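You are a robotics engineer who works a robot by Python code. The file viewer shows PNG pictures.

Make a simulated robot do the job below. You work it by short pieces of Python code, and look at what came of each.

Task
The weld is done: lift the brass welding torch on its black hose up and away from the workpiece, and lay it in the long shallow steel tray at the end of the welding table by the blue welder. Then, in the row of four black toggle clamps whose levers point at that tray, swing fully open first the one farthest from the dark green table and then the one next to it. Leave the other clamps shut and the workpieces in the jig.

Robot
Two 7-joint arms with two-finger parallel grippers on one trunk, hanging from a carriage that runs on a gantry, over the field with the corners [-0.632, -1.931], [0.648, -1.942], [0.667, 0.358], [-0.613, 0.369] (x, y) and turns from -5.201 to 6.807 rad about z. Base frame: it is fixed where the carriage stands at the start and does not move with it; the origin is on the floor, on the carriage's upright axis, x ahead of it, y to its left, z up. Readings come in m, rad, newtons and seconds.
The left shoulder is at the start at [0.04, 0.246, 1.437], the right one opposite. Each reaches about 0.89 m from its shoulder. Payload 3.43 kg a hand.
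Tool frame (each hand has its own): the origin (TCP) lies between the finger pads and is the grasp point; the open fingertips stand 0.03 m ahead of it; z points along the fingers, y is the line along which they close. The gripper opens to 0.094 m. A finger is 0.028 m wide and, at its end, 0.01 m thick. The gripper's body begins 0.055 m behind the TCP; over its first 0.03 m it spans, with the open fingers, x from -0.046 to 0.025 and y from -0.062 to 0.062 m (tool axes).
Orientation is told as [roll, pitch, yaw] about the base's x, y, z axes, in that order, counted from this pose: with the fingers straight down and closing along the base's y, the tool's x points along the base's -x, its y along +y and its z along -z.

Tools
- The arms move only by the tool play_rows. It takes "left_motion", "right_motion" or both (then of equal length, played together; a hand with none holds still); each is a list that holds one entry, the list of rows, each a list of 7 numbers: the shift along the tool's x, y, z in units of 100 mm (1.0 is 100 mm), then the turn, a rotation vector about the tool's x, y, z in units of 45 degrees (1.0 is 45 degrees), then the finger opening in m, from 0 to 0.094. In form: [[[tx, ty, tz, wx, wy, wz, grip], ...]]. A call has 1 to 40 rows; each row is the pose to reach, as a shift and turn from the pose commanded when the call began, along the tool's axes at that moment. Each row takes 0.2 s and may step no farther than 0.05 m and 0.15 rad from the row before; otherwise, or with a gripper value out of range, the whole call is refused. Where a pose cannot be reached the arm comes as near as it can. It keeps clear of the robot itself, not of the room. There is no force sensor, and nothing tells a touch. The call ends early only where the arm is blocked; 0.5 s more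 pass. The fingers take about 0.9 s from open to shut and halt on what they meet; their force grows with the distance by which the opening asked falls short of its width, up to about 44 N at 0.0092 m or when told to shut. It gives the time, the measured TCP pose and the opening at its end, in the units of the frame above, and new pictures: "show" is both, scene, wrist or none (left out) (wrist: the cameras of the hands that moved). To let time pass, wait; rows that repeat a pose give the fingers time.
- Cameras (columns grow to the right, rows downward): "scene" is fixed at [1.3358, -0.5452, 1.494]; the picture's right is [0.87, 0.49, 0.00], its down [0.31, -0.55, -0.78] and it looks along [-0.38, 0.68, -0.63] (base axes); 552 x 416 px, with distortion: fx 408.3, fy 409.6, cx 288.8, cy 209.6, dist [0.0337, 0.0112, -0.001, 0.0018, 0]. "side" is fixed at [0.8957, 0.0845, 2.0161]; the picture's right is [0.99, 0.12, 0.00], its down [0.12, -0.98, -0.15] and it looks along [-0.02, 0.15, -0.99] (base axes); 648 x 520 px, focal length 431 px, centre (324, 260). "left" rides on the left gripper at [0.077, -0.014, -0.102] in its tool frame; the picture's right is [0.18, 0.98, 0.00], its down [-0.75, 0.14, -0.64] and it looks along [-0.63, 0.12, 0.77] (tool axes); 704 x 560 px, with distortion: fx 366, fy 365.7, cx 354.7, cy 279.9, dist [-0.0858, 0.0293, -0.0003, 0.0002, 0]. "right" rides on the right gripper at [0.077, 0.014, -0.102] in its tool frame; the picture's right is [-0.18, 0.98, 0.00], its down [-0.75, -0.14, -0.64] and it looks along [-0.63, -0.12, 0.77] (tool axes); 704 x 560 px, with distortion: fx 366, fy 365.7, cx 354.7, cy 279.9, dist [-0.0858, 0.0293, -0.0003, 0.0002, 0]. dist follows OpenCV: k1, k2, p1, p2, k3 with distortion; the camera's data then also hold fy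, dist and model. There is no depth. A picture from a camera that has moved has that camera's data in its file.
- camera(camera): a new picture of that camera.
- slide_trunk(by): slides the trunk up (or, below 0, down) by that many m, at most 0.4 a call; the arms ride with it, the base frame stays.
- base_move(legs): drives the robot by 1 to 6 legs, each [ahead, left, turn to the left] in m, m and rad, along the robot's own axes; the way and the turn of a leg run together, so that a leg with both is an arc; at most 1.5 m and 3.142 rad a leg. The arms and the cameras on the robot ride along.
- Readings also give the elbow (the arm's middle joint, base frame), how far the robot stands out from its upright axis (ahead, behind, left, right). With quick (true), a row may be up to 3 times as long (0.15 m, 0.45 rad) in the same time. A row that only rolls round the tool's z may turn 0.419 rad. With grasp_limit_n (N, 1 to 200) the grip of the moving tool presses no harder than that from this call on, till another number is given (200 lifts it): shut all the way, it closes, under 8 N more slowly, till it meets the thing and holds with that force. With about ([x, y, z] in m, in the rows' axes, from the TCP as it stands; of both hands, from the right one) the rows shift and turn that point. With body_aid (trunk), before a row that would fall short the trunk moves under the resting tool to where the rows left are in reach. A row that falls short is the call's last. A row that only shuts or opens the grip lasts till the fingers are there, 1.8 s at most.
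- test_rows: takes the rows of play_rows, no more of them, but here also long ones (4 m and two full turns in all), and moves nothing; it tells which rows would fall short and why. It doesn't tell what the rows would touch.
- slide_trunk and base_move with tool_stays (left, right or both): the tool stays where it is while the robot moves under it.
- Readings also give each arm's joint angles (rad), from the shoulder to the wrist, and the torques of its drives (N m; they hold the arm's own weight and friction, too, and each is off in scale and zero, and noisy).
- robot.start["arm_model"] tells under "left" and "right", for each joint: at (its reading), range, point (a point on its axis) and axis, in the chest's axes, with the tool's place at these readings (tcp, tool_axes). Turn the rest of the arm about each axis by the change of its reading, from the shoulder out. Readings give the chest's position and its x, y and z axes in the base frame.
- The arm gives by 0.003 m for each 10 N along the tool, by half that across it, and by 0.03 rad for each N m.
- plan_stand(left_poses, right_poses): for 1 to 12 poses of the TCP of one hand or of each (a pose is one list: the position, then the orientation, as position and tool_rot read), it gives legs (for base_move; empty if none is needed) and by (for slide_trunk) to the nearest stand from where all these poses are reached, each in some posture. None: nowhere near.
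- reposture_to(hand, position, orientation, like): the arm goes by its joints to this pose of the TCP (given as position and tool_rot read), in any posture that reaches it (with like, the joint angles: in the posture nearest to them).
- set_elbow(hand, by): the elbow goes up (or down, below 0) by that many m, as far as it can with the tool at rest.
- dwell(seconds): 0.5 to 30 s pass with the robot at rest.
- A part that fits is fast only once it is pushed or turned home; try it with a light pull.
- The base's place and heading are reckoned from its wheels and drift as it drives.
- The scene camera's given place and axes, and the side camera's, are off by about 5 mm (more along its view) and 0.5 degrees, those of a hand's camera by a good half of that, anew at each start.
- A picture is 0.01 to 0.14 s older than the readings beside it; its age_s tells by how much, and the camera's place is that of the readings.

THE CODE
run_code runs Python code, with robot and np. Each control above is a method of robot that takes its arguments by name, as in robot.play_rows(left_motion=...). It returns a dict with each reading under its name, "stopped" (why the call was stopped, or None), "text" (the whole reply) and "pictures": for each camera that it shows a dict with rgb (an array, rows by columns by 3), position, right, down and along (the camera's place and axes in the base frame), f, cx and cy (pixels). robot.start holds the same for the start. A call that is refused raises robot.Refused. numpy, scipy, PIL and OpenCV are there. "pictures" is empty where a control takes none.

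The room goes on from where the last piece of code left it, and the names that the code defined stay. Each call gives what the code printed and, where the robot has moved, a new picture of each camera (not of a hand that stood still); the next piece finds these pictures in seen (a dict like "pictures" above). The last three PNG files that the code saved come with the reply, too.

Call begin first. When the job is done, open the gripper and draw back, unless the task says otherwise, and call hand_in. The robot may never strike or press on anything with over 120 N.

Request:
begin()

```text
The code runs in /workdir/runs/start0.
t: 0.0
left_position: [0.4273, 0.3336, 0.944]
left_tool_rot: [-0.001, 0.0, 0.0]
left_opening: 0.0942
left_joint angles: [0.024, -0.021, 0.274, 1.735, -0.148, -1.754, -0.127]
left_joint torques: [10.86, 2.24, 0.41, 9.07, 0.02, -0.01, 0.06]
left_elbow: [0.0774, 0.243, 1.0974]
right_position: [0.4557, -0.0783, 0.9407]
right_tool_rot: [0.0, 0.0, 0.001]
right_opening: 0.0939
right_joint angles: [0.161, -0.051, -0.414, 1.553, 0.119, -1.721, 0.298]
right_joint torques: [13.65, -4.06, -0.32, 8.96, -0.1, -0.16, 0.17]
right_elbow: [0.1198, -0.2169, 1.1093]
trunk travel left (down, up): [-0.59, 0.191]
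robot x, y, heading: [-0.0003, 0.0018, -0.003]
stands out: [0.504, 0.094, 0.396, 0.307]
chest position: [-0.0006, 0.0, 1.4365]
chest axes: [[1.0, 0.0, 0.0], [0.0, 1.0, 0.0], [0.0, 0.0, 1.0]]
at 0 s; pictures: scene, right, left, side
```

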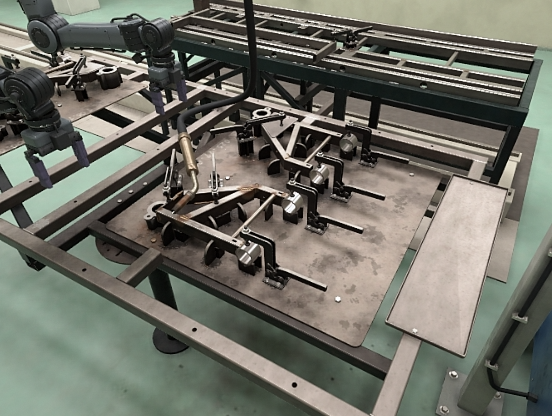

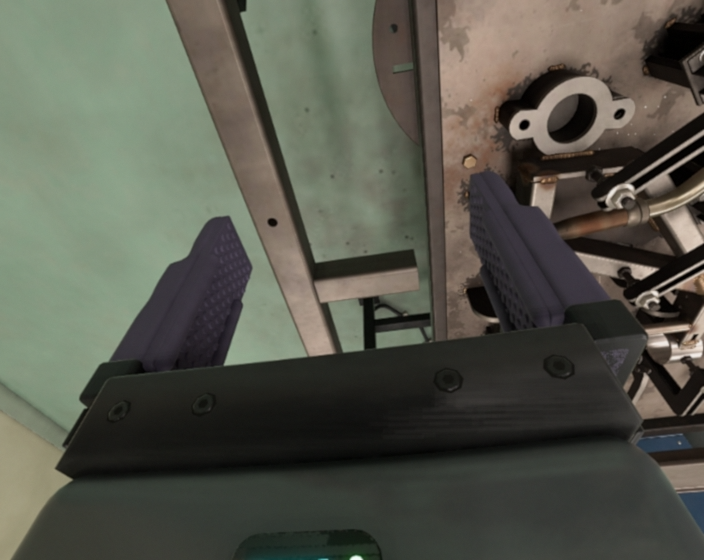

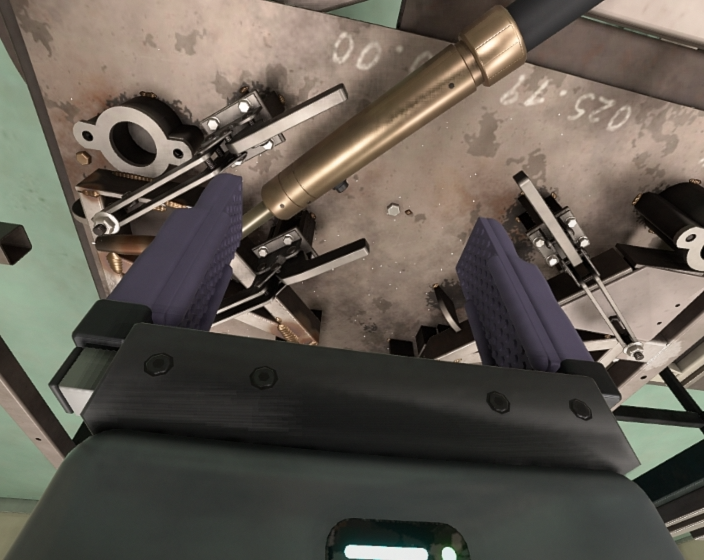

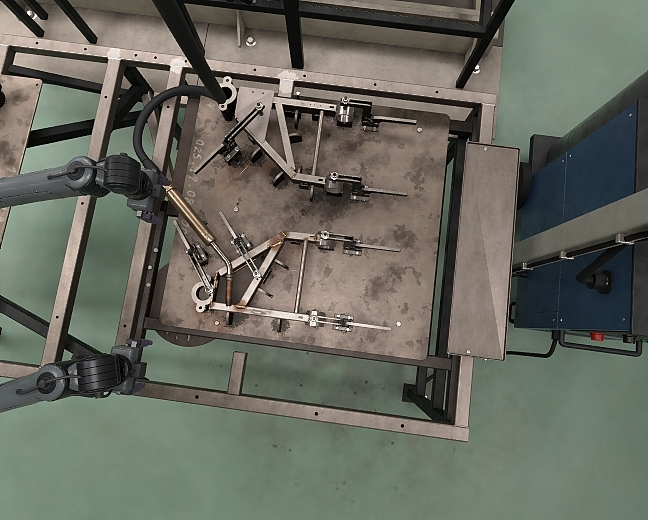

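```python
from PIL import Image
import cv2, os
S=robot.start
print(S.keys())
for k,v in S['pictures'].items():
    print(k,{a:(b if a!='rgb' else b.shape) for a,b in v.items()})
print(S['arm_model'])
def up(rgb,name,box=None,s=3):
    im=Image.fromarray(rgb)
    if box: im=im.crop(box)
    im=im.resize((int(im.width*s),int(im.height*s)),Image.LANCZOS); im.save(name)
up(S['pictures']['scene']['rgb'],'a.png',(100,0,552,380),3)
up(S['pictures']['side']['rgb'],'b.png',(110,40,540,400),3)
print(os.getcwd(),os.listdir('.'))
```

```text
dict_keys(['stopped', 'text', 't', 'left_position', 'left_tool_rot', 'left_opening', 'left_joint angles', 'left_joint torques', 'left_elbow', 'right_position', 'right_tool_rot', 'right_opening', 'right_joint angles', 'right_joint torques', 'right_elbow', 'trunk travel left (down, up)', 'robot x, y, heading', 'stands out', 'chest position', 'chest axes', 'pictures', 'arm_model'])
scene {'position': array([ 1.3358, -0.5452,  1.494 ]), 'right': array([0.8717, 0.49  , 0.    ]), 'down': array([ 0.3085, -0.5488, -0.7769]), 'along': array([-0.3807,  0.6773, -0.6296]), 'f': 408.3, 'cx': 288.8, 'cy': 209.6, 'fy': 409.6, 'dist': array([ 0.0337,  0.0112, -0.001 ,  0.0018,  0.    ]), 'model': 'radial', 'age_s': 0.029, 'rgb': (416, 552, 3)}
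right {'position': array([ 0.3793, -0.0626,  1.0423]), 'right': array([0.184 , 0.9829, 0.002 ]), 'down': array([ 0.7532, -0.1423,  0.6422]), 'along': array([ 0.6316, -0.1167, -0.7665]), 'f': 366.0, 'cx': 354.7, 'cy': 279.9, 'fy': 365.7, 'dist': array([-0.0858,  0.0293, -0.0003,  0.0002,  0.    ]), 'model': 'radial', 'age_s': 0.014, 'rgb': (560, 704, 3)}
left {'position': array([0.3515, 0.3199, 1.0449]), 'right': array([-1.844e-01,  9.828e-01,  3.000e-04]), 'down': array([0.7536, 0.1412, 0.642 ]), 'along': array([ 0.6309,  0.1186, -0.7667]), 'f': 366.0, 'cx': 354.7, 'cy': 279.9, 'fy': 365.7, 'dist': array([-0.0858,  0.0293, -0.0003,  0.0002,  0.    ]), 'model': 'radial', 'age_s': 0.025, 'rgb': (560, 704, 3)}
side {'position': array([0.8957, 0.0845, 2.0161]), 'right': array([0.9922, 0.1248, 0.    ]), 'down': array([ 0.1234, -0.9812, -0.1481]), 'along': array([-0.0185,  0.1469, -0.989 ]), 'f': 431.1, 'cx': 324.0, 'cy': 260.0, 'age_s': 0.015, 'rgb': (520, 648, 3)}
{'left': {'at': [0.02461, -0.02112, 0.27349, 1.73486, -0.14783, -1.75493, -0.12758], 'range': [[-1.15192, 2.96706], [-0.40143, 2.56563], [-2.56563, 2.56563], [0.03491, 2.51327], [-1.46608, 1.46608], [-2.00713, 2.00713], [-3.00197, 3.00197]], 'point': [[0.04, 0.1732, 0.0], [0.04, 0.2462, 0.0], [0.0425, 0.244, -0.1016], [0.0784, 0.2475, -0.338], [0.3518, 0.3246, -0.3176], [0.428, 0.3344, -0.3033], [0.428, 0.3344, -0.3583]], 'axis': [[0.0, -1.0, 0.0], [0.9997, 0.0, 0.0246], [-0.0246, 0.0211, 0.9995], [0.2695, -0.9626, 0.0269], [-0.1815, -0.0233, 0.9831], [0.1273, -0.9919, 0.0], [0.0001, 0.0, 1.0]], 'slides': [False, False, False, False, False, False, False], 'tcp': [0.428, 0.3344, -0.4933], 'tool_axes': [[-1.0, 0.0001, 0.0001], [0.0001, 1.0, 0.0], [-0.0001, 0.0, -1.0]]}, 'right': {'at': [0.1604, -0.05131, -0.41329, 1.55299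, 0.11833, -1.72142, 0.2988], 'range': [[-1.15192, 2.96706], [-0.40143, 2.56563], [-2.56563, 2.56563], [0.03491, 2.51327], [-1.46608, 1.46608], [-2.00713, 2.00713], [-3.00197, 3.00197]], 'point': [[0.04, -0.1732, 0.0], [0.04, -0.2462, 0.0], [0.0562, -0.241, -0.1002], [0.1222, -0.2163, -0.3288], [0.3824, -0.1011, -0.3175], [0.4562, -0.0784, -0.3058], [0.4562, -0.0784, -0.3608]], 'axis': [[0.0, -1.0, 0.0], [-0.9872, 0.0, -0.1597], [0.1595, 0.0513, -0.9859], [0.4039, -0.9146, 0.0178], [0.1434, 0.0442, -0.9887], [0.2945, -0.9557, 0.0], [0.0, 0.0, -1.0]], 'slides': [False, False, False, False, False, False, False], 'tcp': [0.4563, -0.0784, -0.4958], 'tool_axes': [[-1.0, -0.0002, 0.0], [-0.0002, 1.0, 0.0], [0.0, 0.0, -1.0]]}}
/workdir/runs/start0 ['now.json', '.link', '.new', 'a.png', '.mark', '.shown', 'printed.txt', 'pics', 'b.png']
at 0 s; pictures: a.png, b.png
```

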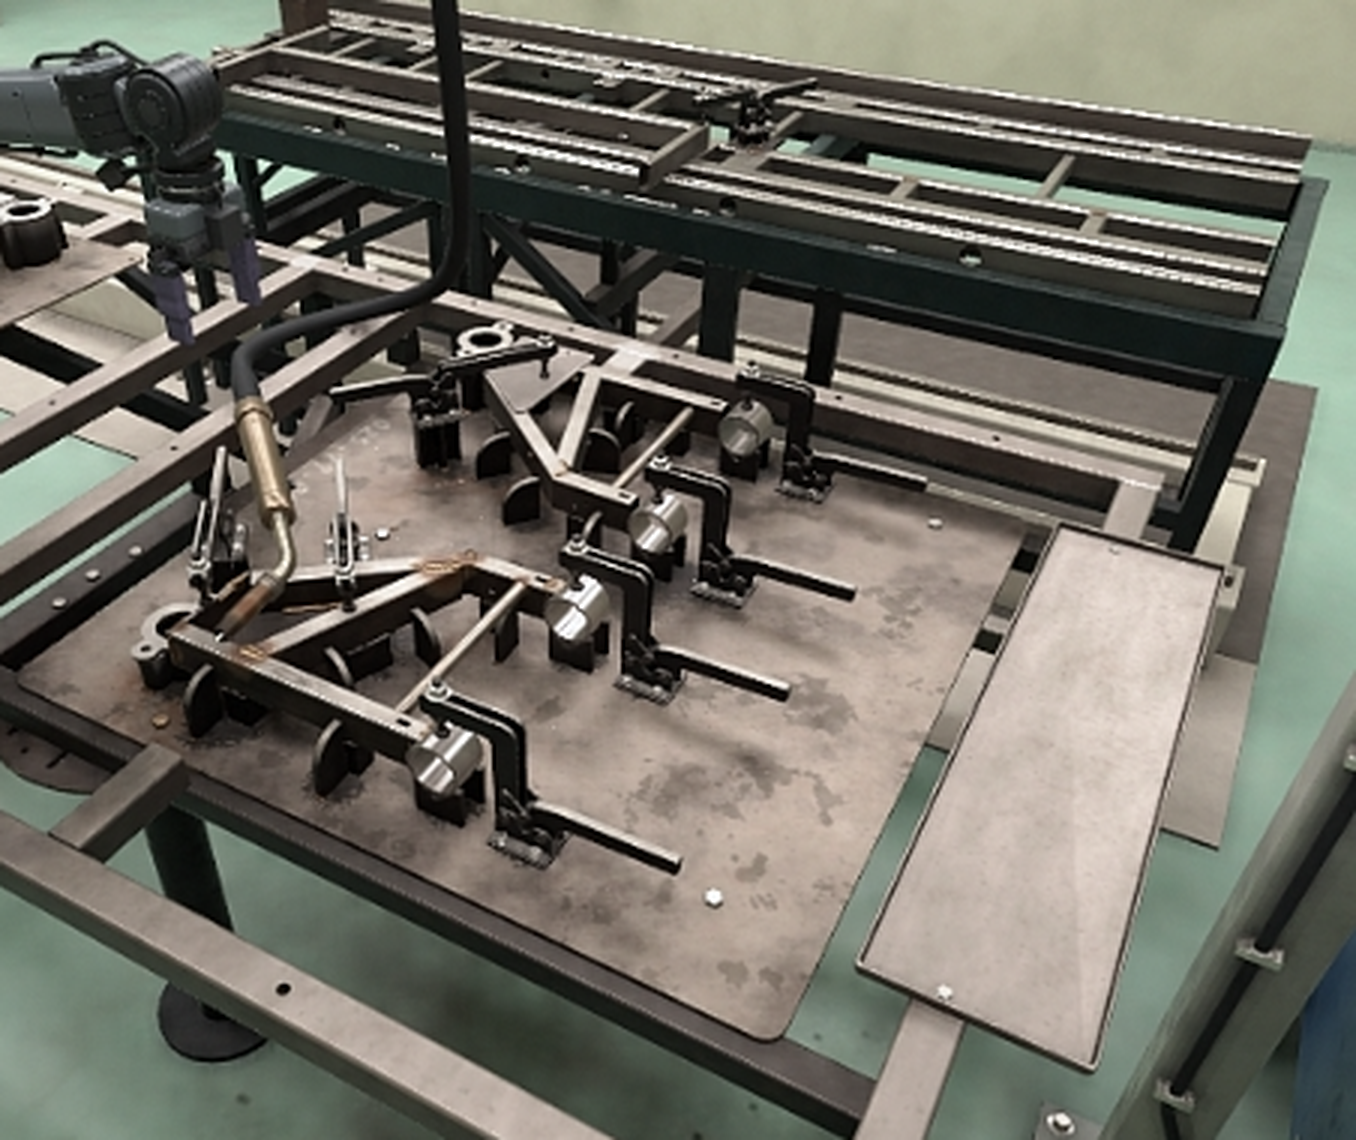

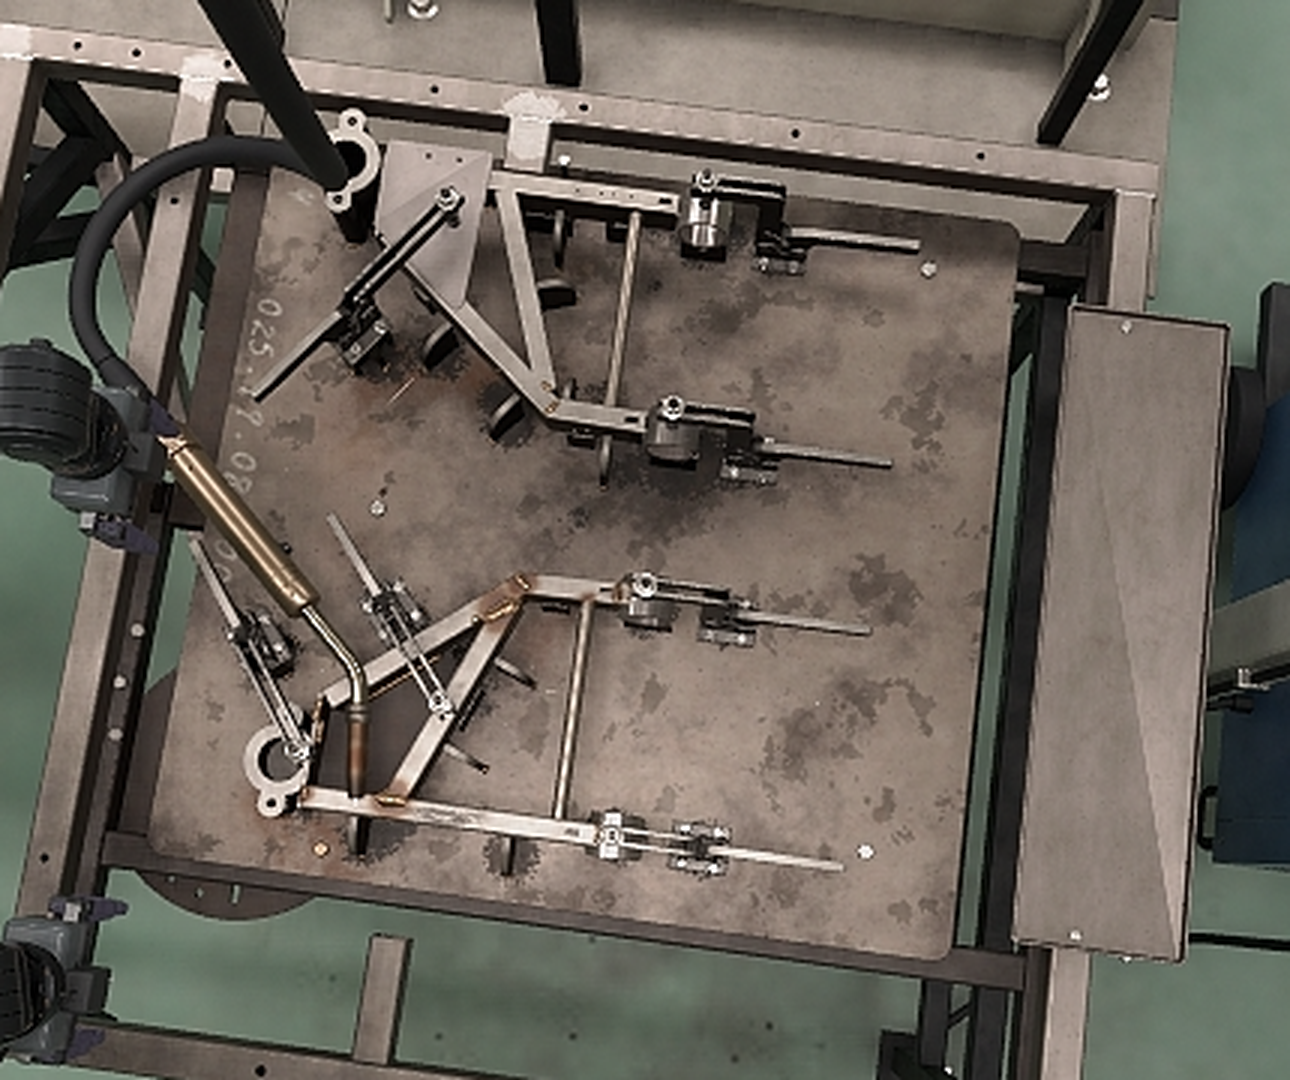

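```python
from scipy.spatial.transform import Rotation as Rot
np.set_printoptions(precision=4,suppress=True,linewidth=150)
def KD(c):
    K=np.array([[c['f'],0,c['cx']],[0,c.get('fy',c['f']),c['cy']],[0,0,1.]])
    D=np.array(c.get('dist',np.zeros(5)),float)
    return K,D
def CR(c):
    R=np.array([c['right'],c['down'],c['along']],float).T
    u,s,vt=np.linalg.svd(R); return u@vt
def ray(c,uv):
    K,D=KD(c)
    p=cv2.undistortPoints(np.array([[uv]],float),K,D)[0,0]
    d=CR(c)@np.array([p[0],p[1],1]); return np.array(c['position'],float),d/np.linalg.norm(d)
def proj(c,P):
    K,D=KD(c); P=np.atleast_2d(np.array(P,float))
    Q=(P-c['position'])@CR(c)
    return cv2.projectPoints(Q,np.zeros(3),np.zeros(3),K,D)[0][:,0]
def tri(*obs):
    A=np.zeros((3,3));b=np.zeros(3);rs=[]
    for c,uv in obs:
        o,d=ray(c,uv);M=np.eye(3)-np.outer(d,d);A+=M;b+=M@o;rs.append((o,M))
    P=np.linalg.solve(A,b)
    return P,np.array([np.linalg.norm(M@(P-o)) for o,M in rs])
def onz(c,uv,z):
    o,d=ray(c,uv);return o+d*(z-o[2])/d[2]
def un(p,off,s): return ((p[0]+.5)/s-.5+off[0],(p[1]+.5)/s-.5+off[1])
P0=S['pictures']
pts={'trayNL':((857,965),(1014,941)),'trayNR':((1096,1070),(1186,961)),'trayFR':((1225,568),(1230,325)),'trayFL':((1059,525),(1070,307)),
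'trayboltN':((944,992),(1075,936)),'trayboltF':((1114,549),(1126,327)),
'tip1':((680,864),(842,866)),'tip2':((788,690),(871,631)),'tip3':((853,594),(891,464)),'tip4':((925,484),(919,246)),
'spin1':((437,690),(611,835)),'spin2':((577,545),(644,583)),'spin3':((659,463),(672,407)),'spin4':((751,370),(706,180)),
'bolt1':((713,897),(865,852)),'bolt2':((934,523),(928,269)),'bolt3':((382,533),(378,508)),'bolt4':((160,720),(320,849)),
'hfront':((279,517),(303,604)),'hback':((252,410),(172,440)),'noz':((221,635),(357,797)),'nozb':((268,585),(358,712))}
for k,(a,b) in pts.items():
    print(k,*tri((P0['scene'],un(a,(100,0),3)),(P0['side'],un(b,(110,40),3))))
up(P0['left']['rgb'],'a.png',None,2)
up(P0['right']['rgb'],'b.png',(400,0,704,400),3)
```

```text
trayNL [1.2581 0.0441 0.7297] [0.007 0.007]
trayNR [1.4269 0.0465 0.7253] [0.0069 0.0069]
trayFR [1.4268 0.699  0.7353] [0.0072 0.0072]
trayFL [1.261  0.6982 0.7347] [0.0068 0.0068]
trayboltN [1.3192 0.0567 0.7241] [0.0061 0.0061]
trayboltF [1.3213 0.685  0.7316] [0.0069 0.0069]
tip1 [1.0913 0.0952 0.6927] [0.0061 0.0061]
tip2 [1.0938 0.3365 0.7016] [0.0075 0.0075]
tip3 [1.0971 0.5171 0.6995] [0.0077 0.0077]
tip4 [1.1018 0.7603 0.7046] [0.0086 0.0086]
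spin1 [0.8567 0.0939 0.7862] [0.0084 0.0084]
spin2 [0.8582 0.3386 0.7897] [0.0072 0.0072]
spin3 [0.8627 0.517  0.7914] [0.008 0.008]
spin4 [0.8687 0.7567 0.7969] [0.007 0.007]
bolt1 [1.1191 0.1124 0.6482] [0.0076 0.0076]
bolt2 [1.1222 0.7599 0.6557] [0.0086 0.0086]
bolt3 [0.557  0.4093 0.6599] [0.0109 0.0109]
bolt4 [0.553 0.041 0.654] [0.0105 0.0105]
hfront [0.5195 0.2822 0.7439] [0.0095 0.0095]
hback [0.3649 0.427  0.7631] [0.012 0.012]
noz [0.6023 0.0978 0.7423] [0.0108 0.0108]
nozb [0.5905 0.1809 0.7439] [0.0105 0.0105]
at 0 s; pictures: a.png, b.png
```

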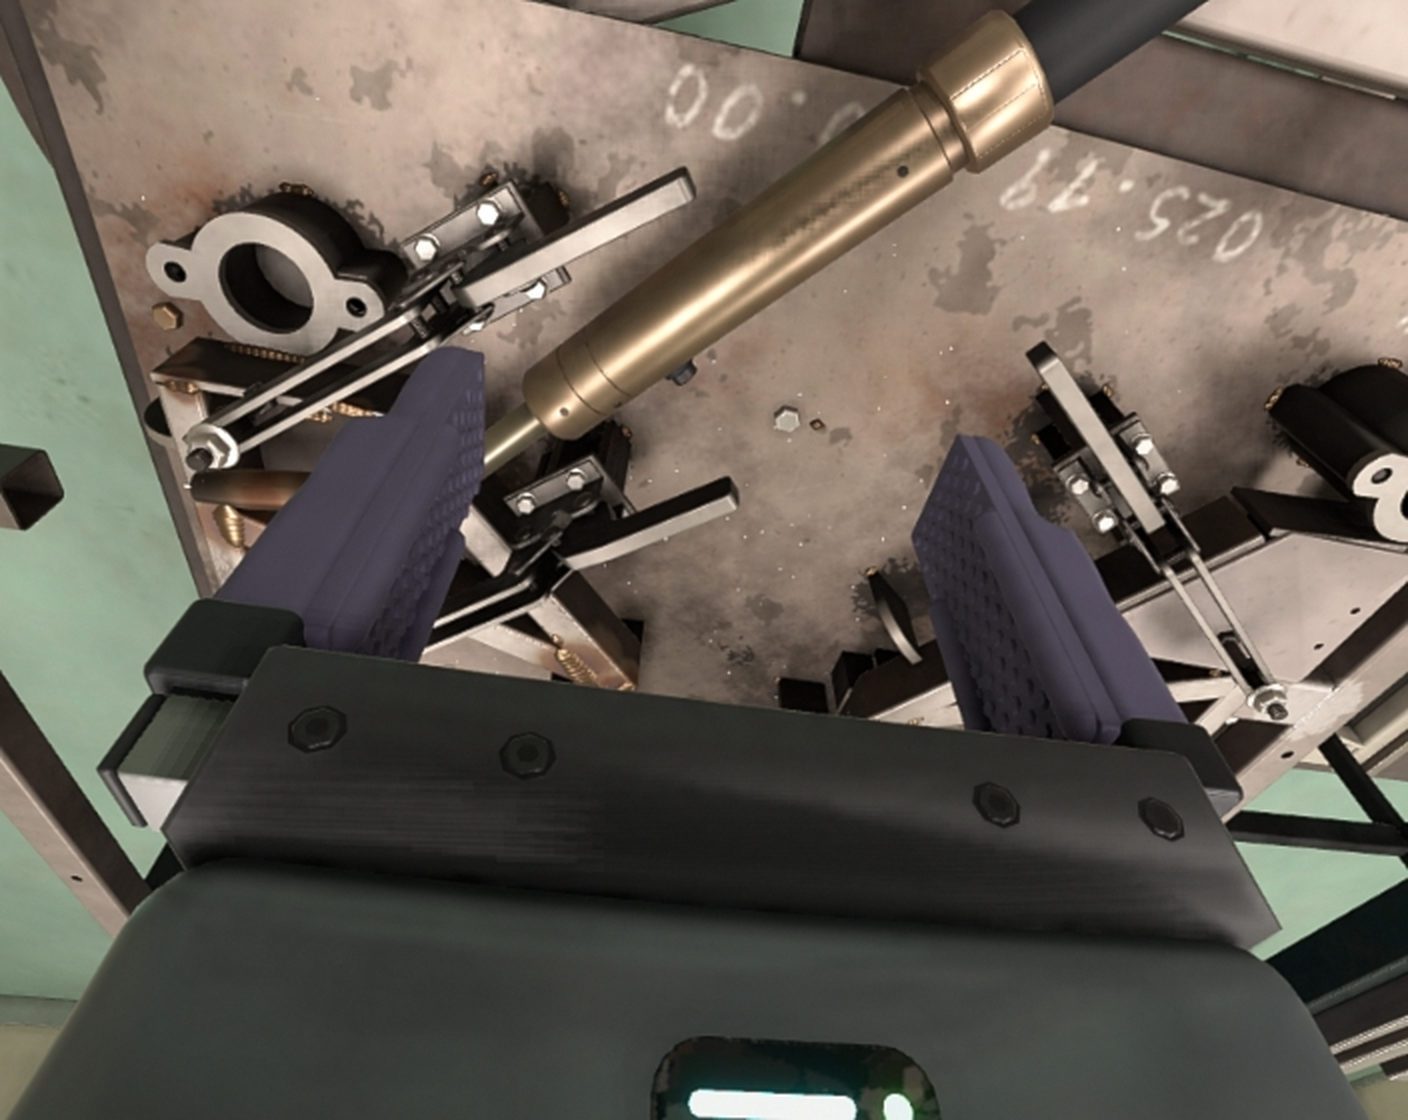

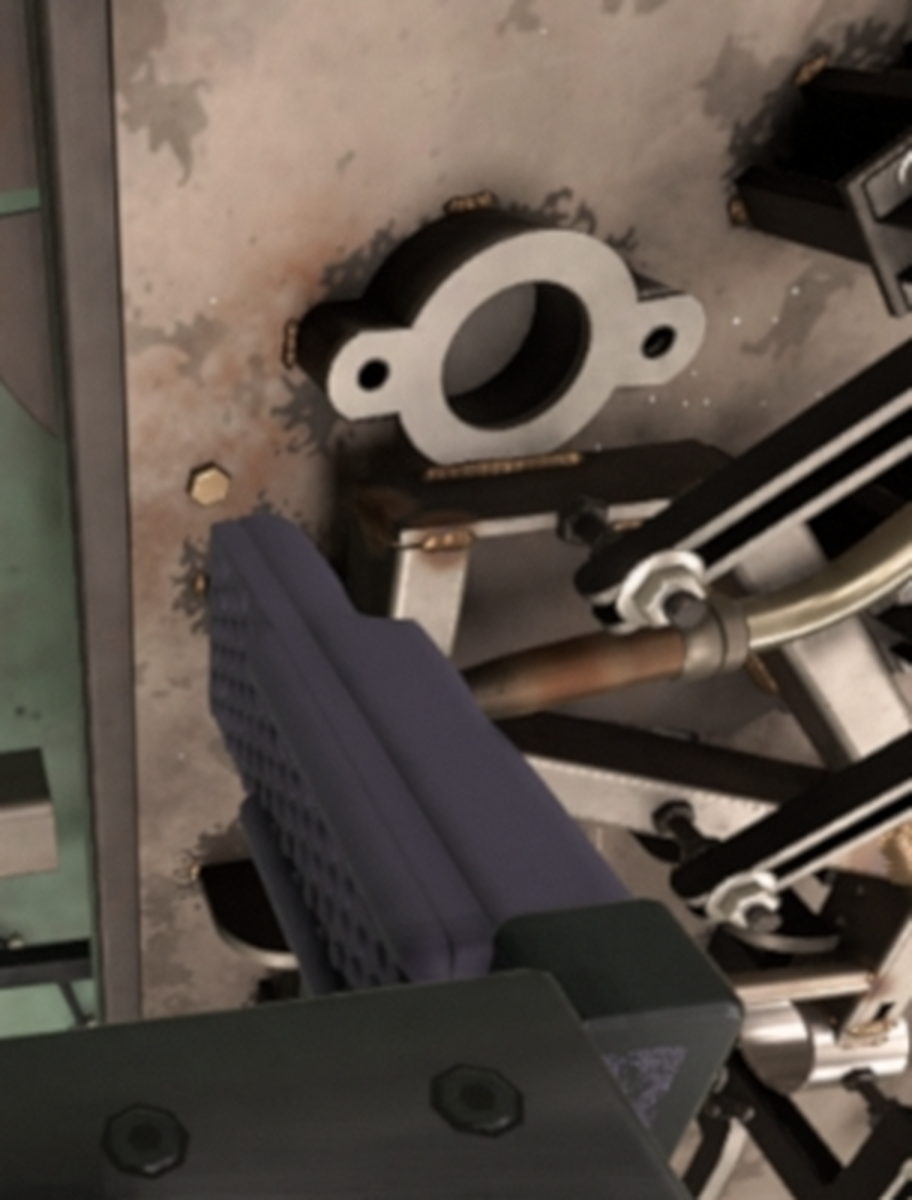

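```python
from scipy.interpolate import splprep, splev
A=np.array([(250,400),(241,368),(262,342),(300,325),(380,307),(430,290),(452,260),(459,200),(457,120),(447,0)],float)
B=np.array([(160,425),(110,370),(80,300),(110,212),(160,168),(220,150),(290,155),(330,178),(315,155),(280,105),(220,0)],float)
def dens(A,n=300):
    t=np.r_[0,np.cumsum(np.linalg.norm(np.diff(A,axis=0),axis=1))];u=np.linspace(0,t[-1],n)
    return np.c_[np.interp(u,t,A[:,0]),np.interp(u,t,A[:,1])]
Bd=dens(B)
for a in A:
    r=[tri((P0['scene'],un(a,(100,0),3)),(P0['side'],un(b,(110,40),3))) for b in Bd]
    e=np.array([x[1][0] for x in r]); 
    idx=[i for i in range(len(e)) if e[i]<0.015 and e[i]==e[max(0,i-10):i+10].min()]
    print(a,[(r[i][0].round(3).tolist(),round(e[i],3)) for i in idx])
# three-view
L=lambda p:(P0['left'],un(p,(0,0),2)); Rr=lambda p:(P0['right'],un(p,(400,0),3))
Sc=lambda p:(P0['scene'],un(p,(100,0),3)); Sd=lambda p:(P0['side'],un(p,(110,40),3))
print('bolt4',tri(L((166,316)),Rr((208,485))),tri(L((166,316)),Rr((208,485)),Sc((160,720)),Sd((320,849))))
print('bolt3',tri(L((786,419)),Sc((382,533))),tri(L((786,419)),Sd((378,508))))
print('ear',tri(L((174,271)),Rr((373,374))))
print('hfront',tri(L((545,412)),Sc((279,517))),tri(L((545,412)),Sd((303,604))))
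print('hback',tri(L((945,118)),Sc((254,418))),tri(L((945,118)),Sd((175,447))))
R0=np.diag([-1.,1,-1])
def rpy2R(r): return Rot.from_euler('xyz',r).as_matrix()@R0
def R2rpy(R): return Rot.from_matrix(R@R0).as_euler('xyz')
st=dict(S)
def upd(r):
    global st
    st.update({k:v for k,v in r.items() if k not in('pictures',)})
    if r.get('stopped'): print('STOPPED',r['stopped'])
    return r
def pose(h): return np.array(st[h+'_position']),rpy2R(st[h+'_tool_rot'])
def rep(h=None):
    for x in ([h] if h else ['left','right']):
        print(x,np.array(st[x+'_position']),np.array(st[x+'_tool_rot']),'open',st[x+'_opening'],'q',np.array(st[x+'_joint angles']),'elb',np.array(st[x+'_elbow']),'tau',np.array(st[x+'_joint torques']))
    print('t',st['t'],'base',st['robot x, y, heading'],'chest',st['chest position'])
grip={'left':0.094,'right':0.094}
def mkrows(h,wps,step=0.03,rstep=0.1,start=None):
    p0,Rc=start if start is not None else pose(h)
    rows=[];pp,Rp=p0,Rc
    for p,R,g in wps:
        p=pp if p is None else np.array(p,float); R=Rp if R is None else R
        dr=Rot.from_matrix(Rp.T@R).as_rotvec()
        n=max(1,int(np.ceil(max(np.linalg.norm(p-pp)/step,np.linalg.norm(dr)/rstep))))
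        for i in range(1,n+1):
            pi=pp+(p-pp)*i/n; Ri=Rp@Rot.from_rotvec(dr*i/n).as_matrix()
            rows.append(list(Rc.T@(pi-p0)*10)+list(Rot.from_matrix(Rc.T@Ri).as_rotvec()/(np.pi/4))+[g])
        pp,Rp=p,R
    return [[float(x) for x in r] for r in rows]
def go(h,p=None,R=None,g=None,step=0.03,rstep=0.1,show=None,**kw):
    if g is not None: grip[h]=g
    return path(h,[(p,R,grip[h])],step,rstep,show,**kw)
def path(h,wps,step=0.03,rstep=0.1,show=None,**kw):
    rows=mkrows(h,wps,step,rstep)
    assert len(rows)<=40,len(rows)
    if show: kw['show']=show
    grip[h]=wps[-1][2]
    return upd(robot.play_rows(**{h+'_motion':[rows]},**kw))
def test(h,wps,step=0.04,rstep=0.12):
    r=robot.test_rows(**{h+'_motion':[mkrows(h,wps,step,rstep)]}); print(r['text']); return r
def cam(n): return robot.camera(camera=n)['pictures'][n]
```

```text
[250. 400.] [([0.268, 0.513, 0.71], np.float64(0.006))]
[241. 368.] [([0.294, 0.489, 0.773], np.float64(0.011))]
[262. 342.] [([0.35, 0.461, 0.834], np.float64(0.0)), ([0.303, 0.509, 0.802], np.float64(0.0))]
[300. 325.] [([0.265, 0.624, 0.769], np.float64(0.0))]
[380. 307.] [([0.324, 0.725, 0.769], np.float64(0.0))]
[430. 290.] [([0.411, 0.725, 0.812], np.float64(0.0))]
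[452. 260.] [([0.473, 0.692, 0.877], np.float64(0.0)), ([0.336, 0.905, 0.774], np.float64(0.01))]
[459. 200.] [([0.529, 0.633, 0.981], np.float64(0.0)), ([0.396, 0.829, 0.896], np.float64(0.001))]
[457. 120.] [([0.575, 0.571, 1.092], np.float64(0.0)), ([0.482, 0.707, 1.043], np.float64(0.0))]
[447.   0.] [([0.615, 0.505, 1.221], np.float64(0.0)), ([0.527, 0.636, 1.187], np.float64(0.001))]
bolt4 (array([0.5596, 0.0365, 0.6421]), array([0.0006, 0.0006])) (array([0.554 , 0.0397, 0.6521]), array([0.0033, 0.0058, 0.011 , 0.0105]))
bolt3 (array([0.5504, 0.402 , 0.6623]), array([0.0013, 0.0013])) (array([0.5619, 0.4135, 0.6439]), array([0.0062, 0.0062]))
ear (array([0.5112, 0.0783, 0.6863]), array([0.0002, 0.0002]))
hfront (array([0.5193, 0.2736, 0.7504]), array([0.0034, 0.0034])) (array([0.5259, 0.2817, 0.7472]), array([0.0064, 0.0064]))
hback (array([0.3739, 0.4039, 0.7667]), array([0.0012, 0.0012])) (array([0.3756, 0.4204, 0.7511]), array([0.0102, 0.0102]))
at 0 s; pictures: none, as the robot has not moved
```

```python
w=[((0.48,-0.22,1.10),rpy2R([0,-1.5,0.6]),0.094)]
test('right',w)
r=path('right',w,show='wrist'); rep('right')
Pr1=r['pictures']['right']
```

```text
every row is in reach
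right [ 0.4805 -0.221   1.0999] [-0.053 -1.497  0.653] open 0.0939 q [-0.302  0.305  0.155  1.955 -0.648  0.04   0.333] elb [-0.024  -0.3554  1.1188] tau [6.99 5.25 2.62 9.06 0.64 0.74 0.2 ]
t 4.4 base [-0.0003, 0.0018, -0.003] chest [-0.0006, 0.0, 1.437]
at 4 s; pictures: scene, right, side
```

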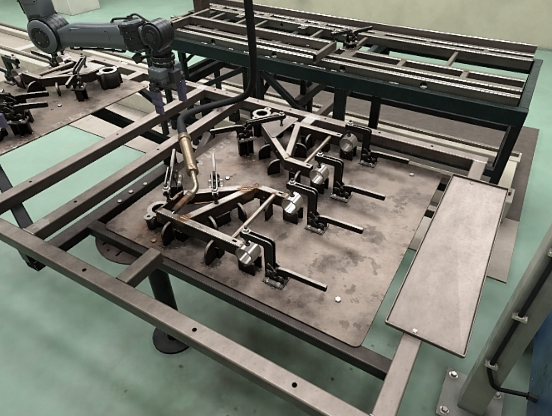

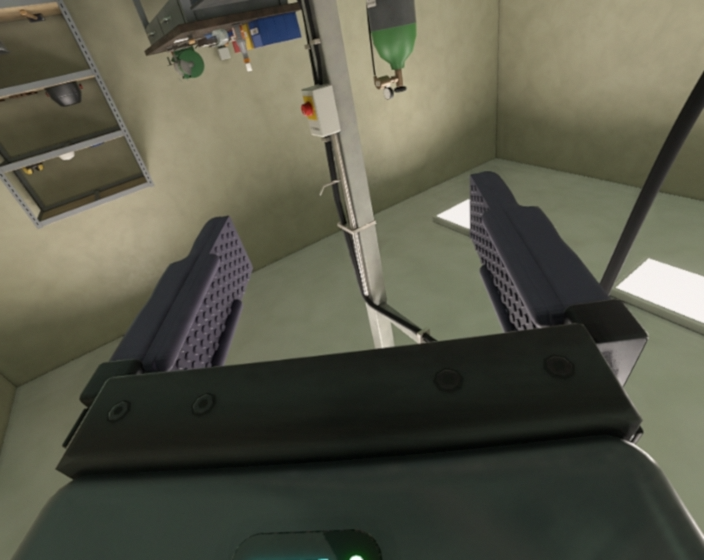

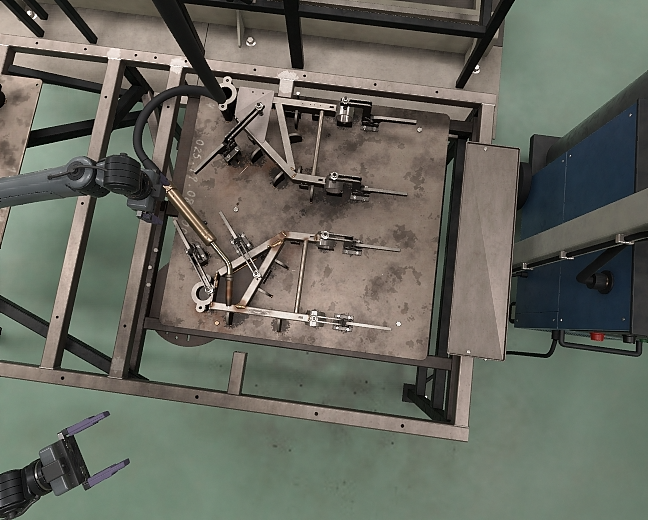

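```python
w=[((0.46,-0.22,1.20),rpy2R([0,-2.15,0.9]),0.094)]
test('right',w)
r=path('right',w,show='wrist'); rep('right')
Pr2=r['pictures']['right']
```

```text
every row is in reach
right [ 0.4593 -0.219   1.2013] [ 3.132 -0.988 -2.234] open 0.0939 q [-0.169  0.307  0.166  1.78  -0.78   0.789  0.354] elb [ 0.0181 -0.357   1.1156] tau [9.1  6.2  2.85 8.99 0.5  0.58 0.16]
t 6.5 base [-0.0003, 0.0018, -0.003] chest [-0.0009, 0.0003, 1.437]
at 7 s; pictures: scene, right, side
```

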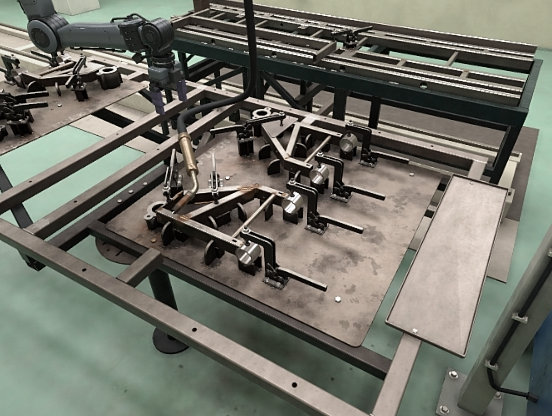

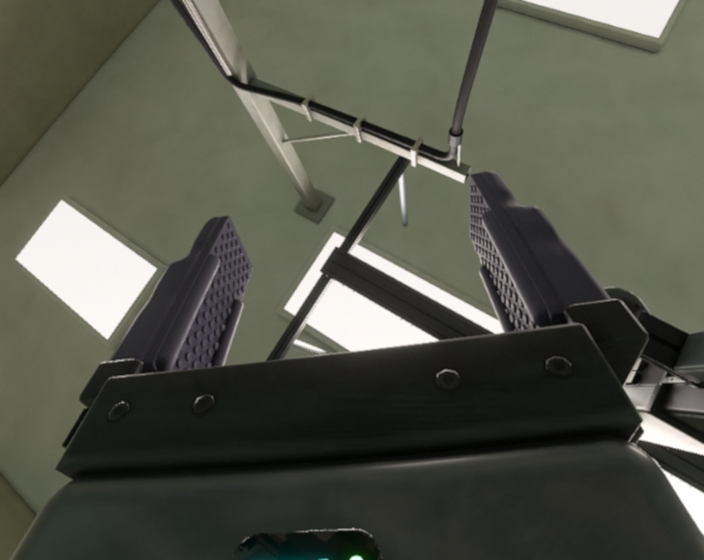

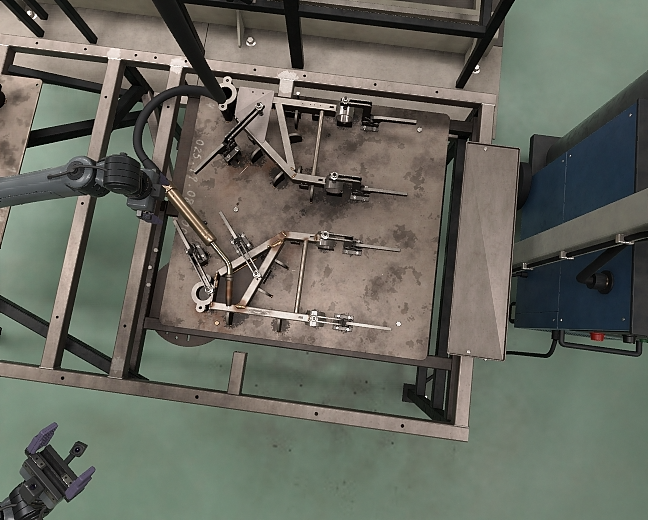

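```python
w=[((0.66,-0.30,1.20),rpy2R([0,-2.0,1.15]),0.094)]
test('right',w)
r=path('right',w,show='wrist'); rep('right')
Pr3=r['pictures']['right']
```

```text
every row is in reach
right [ 0.6602 -0.3014  1.1986] [-3.13  -1.138 -2.004] open 0.0939 q [ 0.888  0.588 -0.768  0.581 -0.764  1.403  0.435] elb [ 0.2845 -0.4144  1.269 ] tau [23.62  8.16  5.09  5.21  0.39  0.71  0.17]
t 8.6 base [-0.0003, 0.0018, -0.003] chest [-0.0009, 0.0, 1.4369]
at 9 s; pictures: scene, right, side
```

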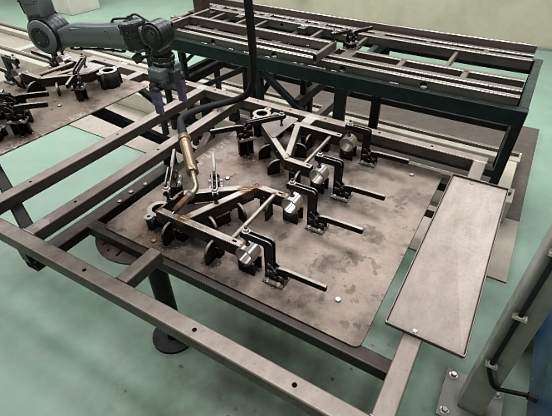

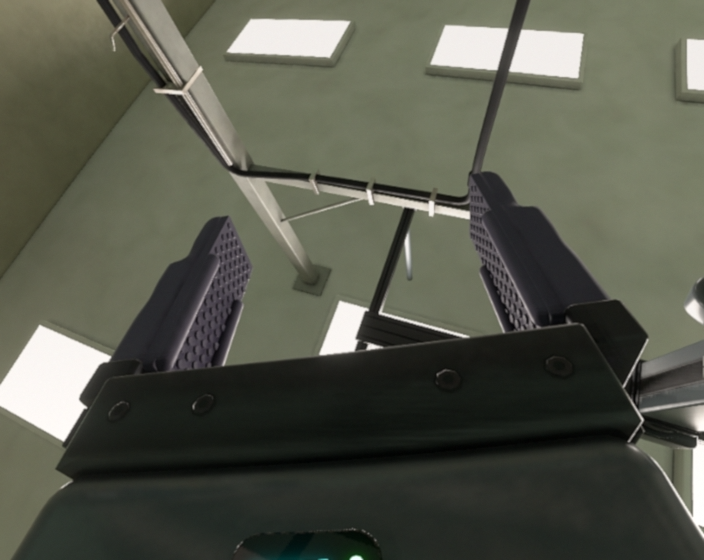

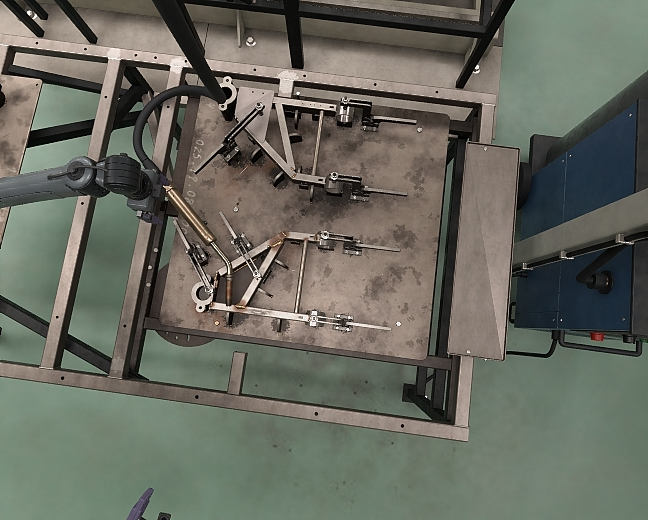

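```python
print(tri((Pr2,(414,153)),(Pr3,(432,203))))
print(tri((Pr2,(358,130)),(Pr3,(370,193))))
print(tri((Pr2,(232,80)),(Pr3,(232,169))))
print(tri((Pr2,(456,135)),(Pr3,(475,178))))
def epi(c1,pts,c2,curve):
    cd=dens(np.array(curve,float))
    for a in pts:
        r=[tri((c1,a),(c2,b)) for b in cd]; e=np.array([x[1][0] for x in r]); i=e.argmin(); print(a,r[i][0],e[i].round(4))
epi(Pr2,[(456,135),(468,80),(490,2)],Pr3,[(472,190),(477,170),(500,85),(523,0)])
epi(Pr1,[(608,285),(650,195),(700,95)],P0['side'],[un(b,(110,40),3) for b in B[-4:]]+[(163,0)])
epi(Pr1,[(608,285),(650,195),(700,95)],Pr3,[(472,190),(477,170),(500,85),(523,0)])
```

```text
(array([0.7928, 0.4025, 2.1364]), array([0.0014, 0.0014]))
(array([1.0262, 0.4124, 2.1592]), array([0.0006, 0.0006]))
(array([1.6177, 0.3919, 2.1357]), array([0.0009, 0.0009]))
(array([0.6688, 0.4342, 2.0094]), array([0.0008, 0.0008]))
(456, 135) [0.6693 0.4356 2.0125] 0.0001
(468, 80) [0.6583 0.4311 1.7952] 0.0
(490, 2) [0.6483 0.4566 1.6174] 0.0003
(608, 285) [0.649  0.4381 1.5611] 0.011
(650, 195) [0.6279 0.4879 1.3759] 0.0001
(700, 95) [0.6124 0.5251 1.2114] 0.0001
(608, 285) [0.6463 0.4579 1.5815] 0.0002
(650, 195) [0.6277 0.417  1.4143] 0.0658
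(700, 95) [ 0.55   -0.0131  1.1691] 0.1148
at 9 s; pictures: none, as the robot has not moved
```

```python
r=go('right',(0.45,-0.25,1.12),rpy2R([0,-1.0,0.5]))
r=go('right',(0.36,-0.25,1.03),rpy2R([0,0,0]));rep('right')
r=go('left',(0.445,0.34,0.88),rpy2R([0,0,-0.73]),show='wrist');rep('left')
Pl1=r['pictures']['left']
up(Pl1['rgb'],'a.png',None,2)
```

```text
right [ 0.3598 -0.2482  1.0291] [ 0.    -0.001  0.   ] open 0.0939 q [ 1.068  0.944 -1.436  2.07  -1.461 -0.387  2.655] elb [ 0.2405 -0.5025  1.3312] tau [15.13  4.74  7.64  3.06 -0.21 -0.21  0.18]
t 14.3 base [-0.0003, 0.0018, -0.003] chest [-0.0, -0.0006, 1.436]
left [0.4473 0.3402 0.8799] [ 0.005  0.006 -0.731] open 0.0942 q [ 0.086  0.035  0.295  1.478 -0.447 -1.567 -0.581] elb [0.0992 0.2659 1.0994] tau [12.52  3.39  0.79  8.93  0.05  0.1   0.08]
t 16.1 base [-0.0003, 0.0018, -0.003] chest [0.0001, -0.0005, 1.436]
at 16 s; pictures: scene, right, left, side, a.png
```

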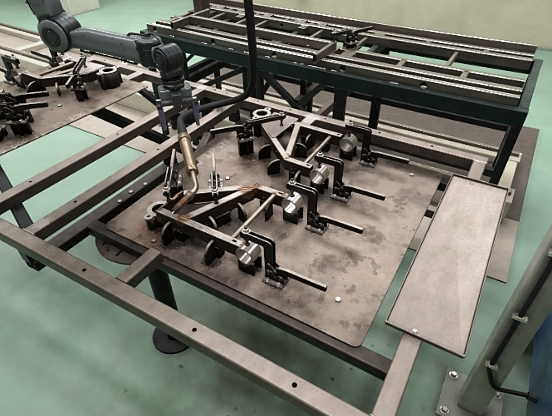

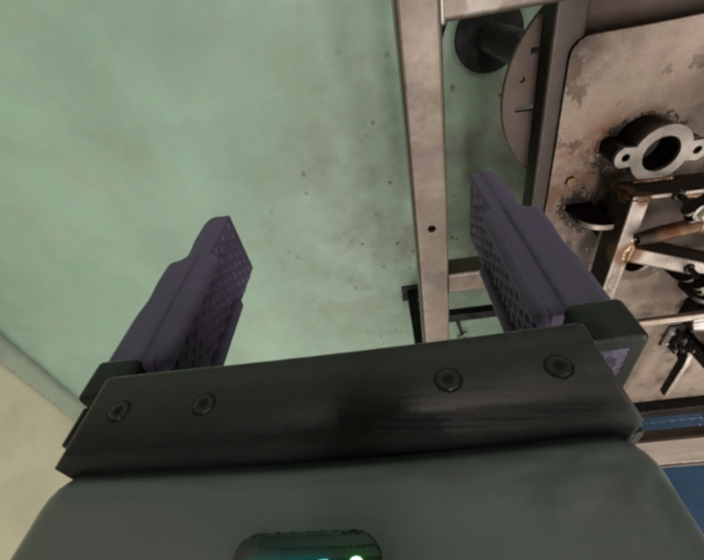

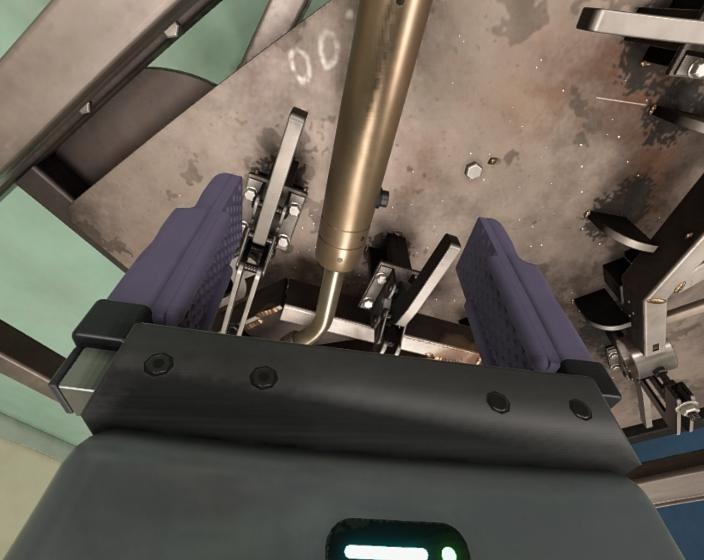

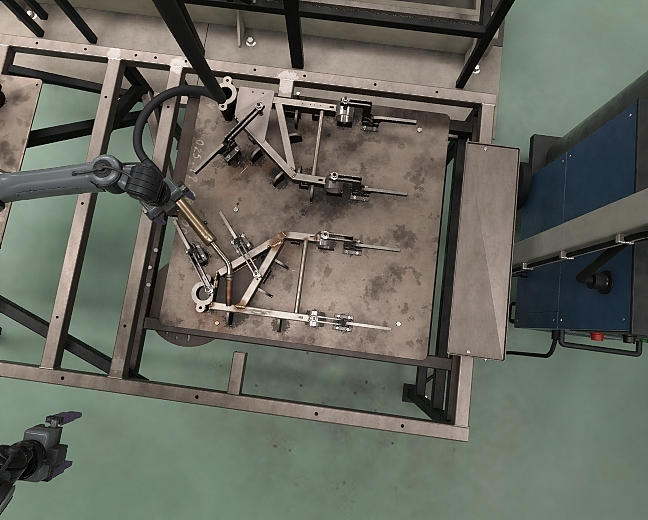

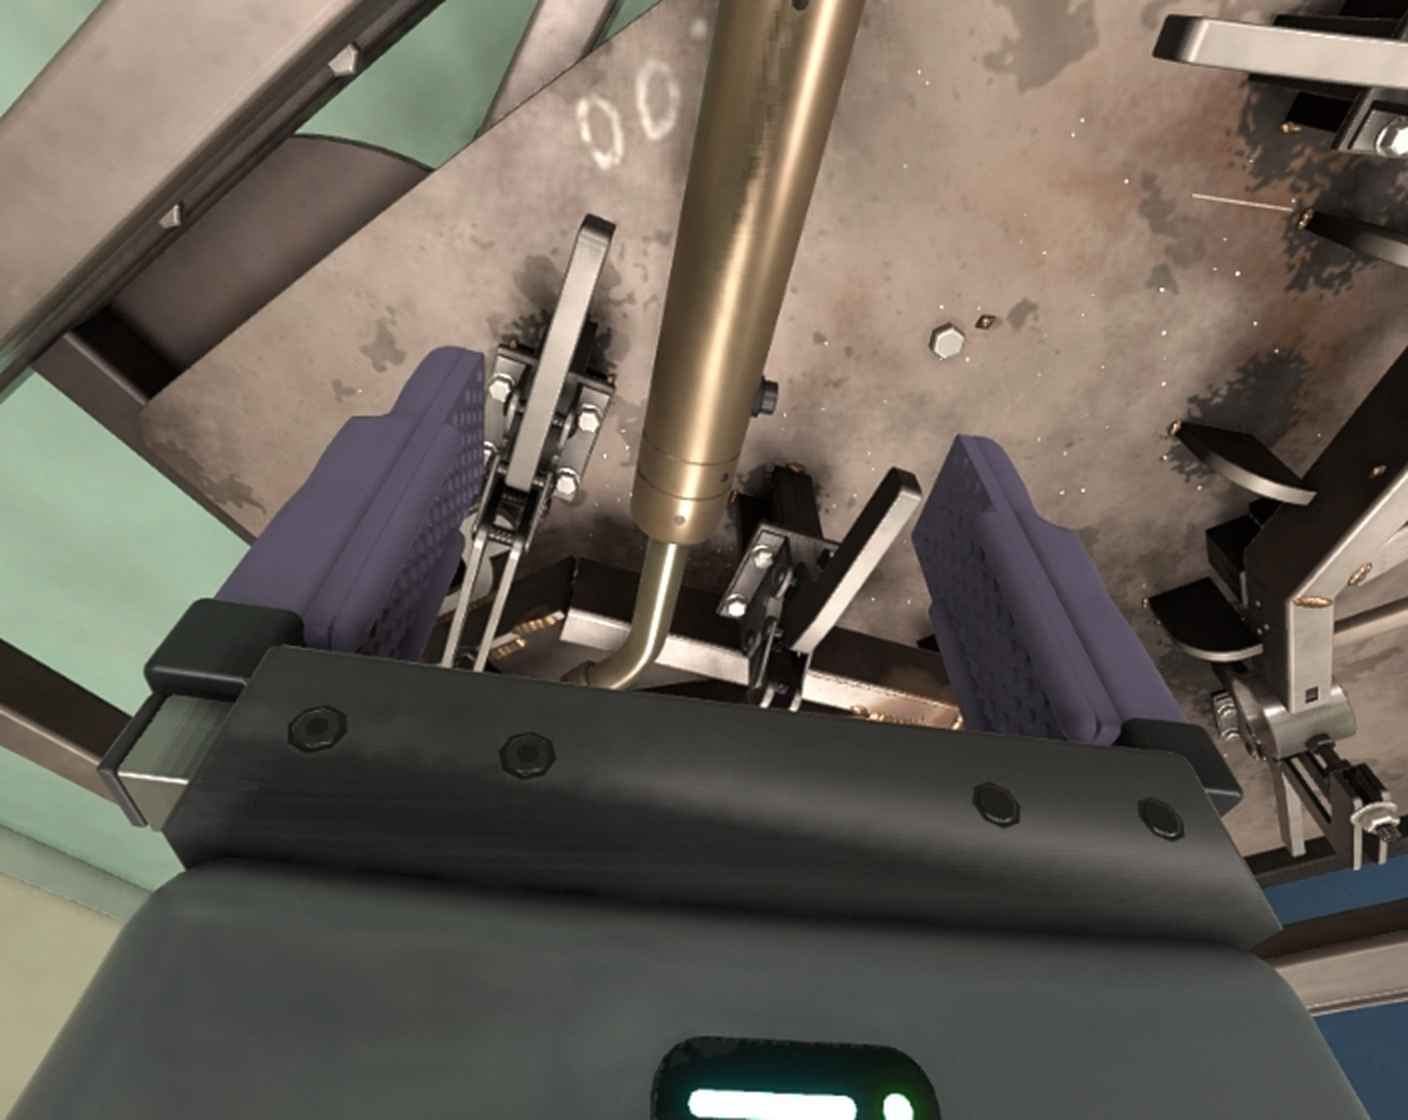

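```python
from scipy.optimize import least_squares
L1=lambda p:(Pl1,un(p,(0,0),2))
print('rear screw',tri(L((903,171)),L1((800,3))))
print('front screw',tri(L((564,412)),L1((679,519))))
print('trigger',tri(L((685,376)),L1((770,397))))
print('bolt3',tri(L((786,419)),L1((947,341))))
print('lever tip',tri(L((690,182)),L1((598,232))))
obs=[L((600,323)),L((750,205)),L((880,103)),L((640,392)),L((800,281)),L((940,187)),L1((718,10)),L1((686,200)),L1((645,430)),L1((862,10)),L1((806,200)),L1((741,440))]
def res(x):
    a=np.array([0.44,x[0],x[1]]);d=np.array([1,x[2],x[3]]);d/=np.linalg.norm(d)
    out=[]
    for c,uv in obs:
        o,v=ray(c,uv);n=np.cross(d,v);n/=np.linalg.norm(n);out.append(abs((a-o)@n)-x[4])
    return out
s=least_squares(res,[0.345,0.755,-0.9,-0.1,0.017]);print(s.x,np.array(s.fun))
d=np.array([1,s.x[2],s.x[3]]);d/=np.linalg.norm(d);print(d,np.arctan2(d[1],d[0]),np.arcsin(d[2]))
hax=np.array([0.44,s.x[0],s.x[1]]);hd=d
```

```text
rear screw (array([0.3965, 0.3996, 0.7539]), array([0.0012, 0.0012]))
front screw (array([0.5182, 0.2852, 0.7548]), array([0.0005, 0.0005]))
trigger (array([0.4999, 0.3362, 0.7366]), array([0.0003, 0.0003]))
bolt3 (array([0.5622, 0.4074, 0.6438]), array([0.0011, 0.0011]))
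lever tip (array([0.4143, 0.3239, 0.7603]), array([0.0017, 0.0017]))
[ 0.3591  0.733  -0.9241 -0.0097  0.0186] [-0.0015 -0.0003  0.0011 -0.0007 -0.0004  0.0002  0.0004 -0.0001  0.0003  0.0014 -0.     -0.0004]
[ 0.7344 -0.6787 -0.0071] -0.7459791603072847 -0.007111553117042499
at 16 s; pictures: none, as the robot has not moved
```

```python
gp=hax+hd*(-0.028); Rg=rpy2R([0,0,-0.75])
r=go('left',(gp[0],gp[1],0.815),Rg,g=0.066,show='wrist');rep('left')
Pl2=r['pictures']['left']
def draw(c,pts,name,s=2,box=None,lines=()):
    im=c['rgb']; off=(0,0)
    if box: im=im[box[1]:box[3],box[0]:box[2]];off=box[:2]
    im=cv2.resize(np.ascontiguousarray(im),None,fx=s,fy=s,interpolation=cv2.INTER_CUBIC)
    f=lambda P:[tuple(int(round((v+.5-o)*s-.5)) for v,o in zip(q,off)) for q in proj(c,P)]
    if len(pts):
        for q in f(pts): cv2.circle(im,q,4,(255,0,0),1)
    for l in lines:
        q=f(l)
        for a,b in zip(q[:-1],q[1:]): cv2.line(im,a,b,(0,255,0),1)
    Image.fromarray(im).save(name)
def fbox(p,R,g,z=0.03,t=0.012):
    return [[p+R@np.array([x,s*y,z]) for x,y in[(-.014,g/2),(.014,g/2),(.014,g/2+t),(-.014,g/2+t),(-.014,g/2)]] for s in(1,-1)]
draw(Pl2,[gp],'a.png',2,lines=fbox(np.array([gp[0],gp[1],0.751]),Rg,0.066)+fbox(np.array([gp[0],gp[1],0.751]),Rg,0.066,-0.012,0.02))
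```

```text
left [0.4179 0.3779 0.8149] [-0.002 -0.002 -0.748] open 0.0662 q [ 0.052  0.105  0.328  1.307 -0.457 -1.374 -0.634] elb [0.0852 0.2918 1.1013] tau [10.3   4.4   1.22  8.72  0.1  -0.11  0.15]
t 17.2 base [-0.0003, 0.0018, -0.003] chest [0.0001, -0.0006, 1.436]
at 17 s; pictures: scene, left, side, a.png
```

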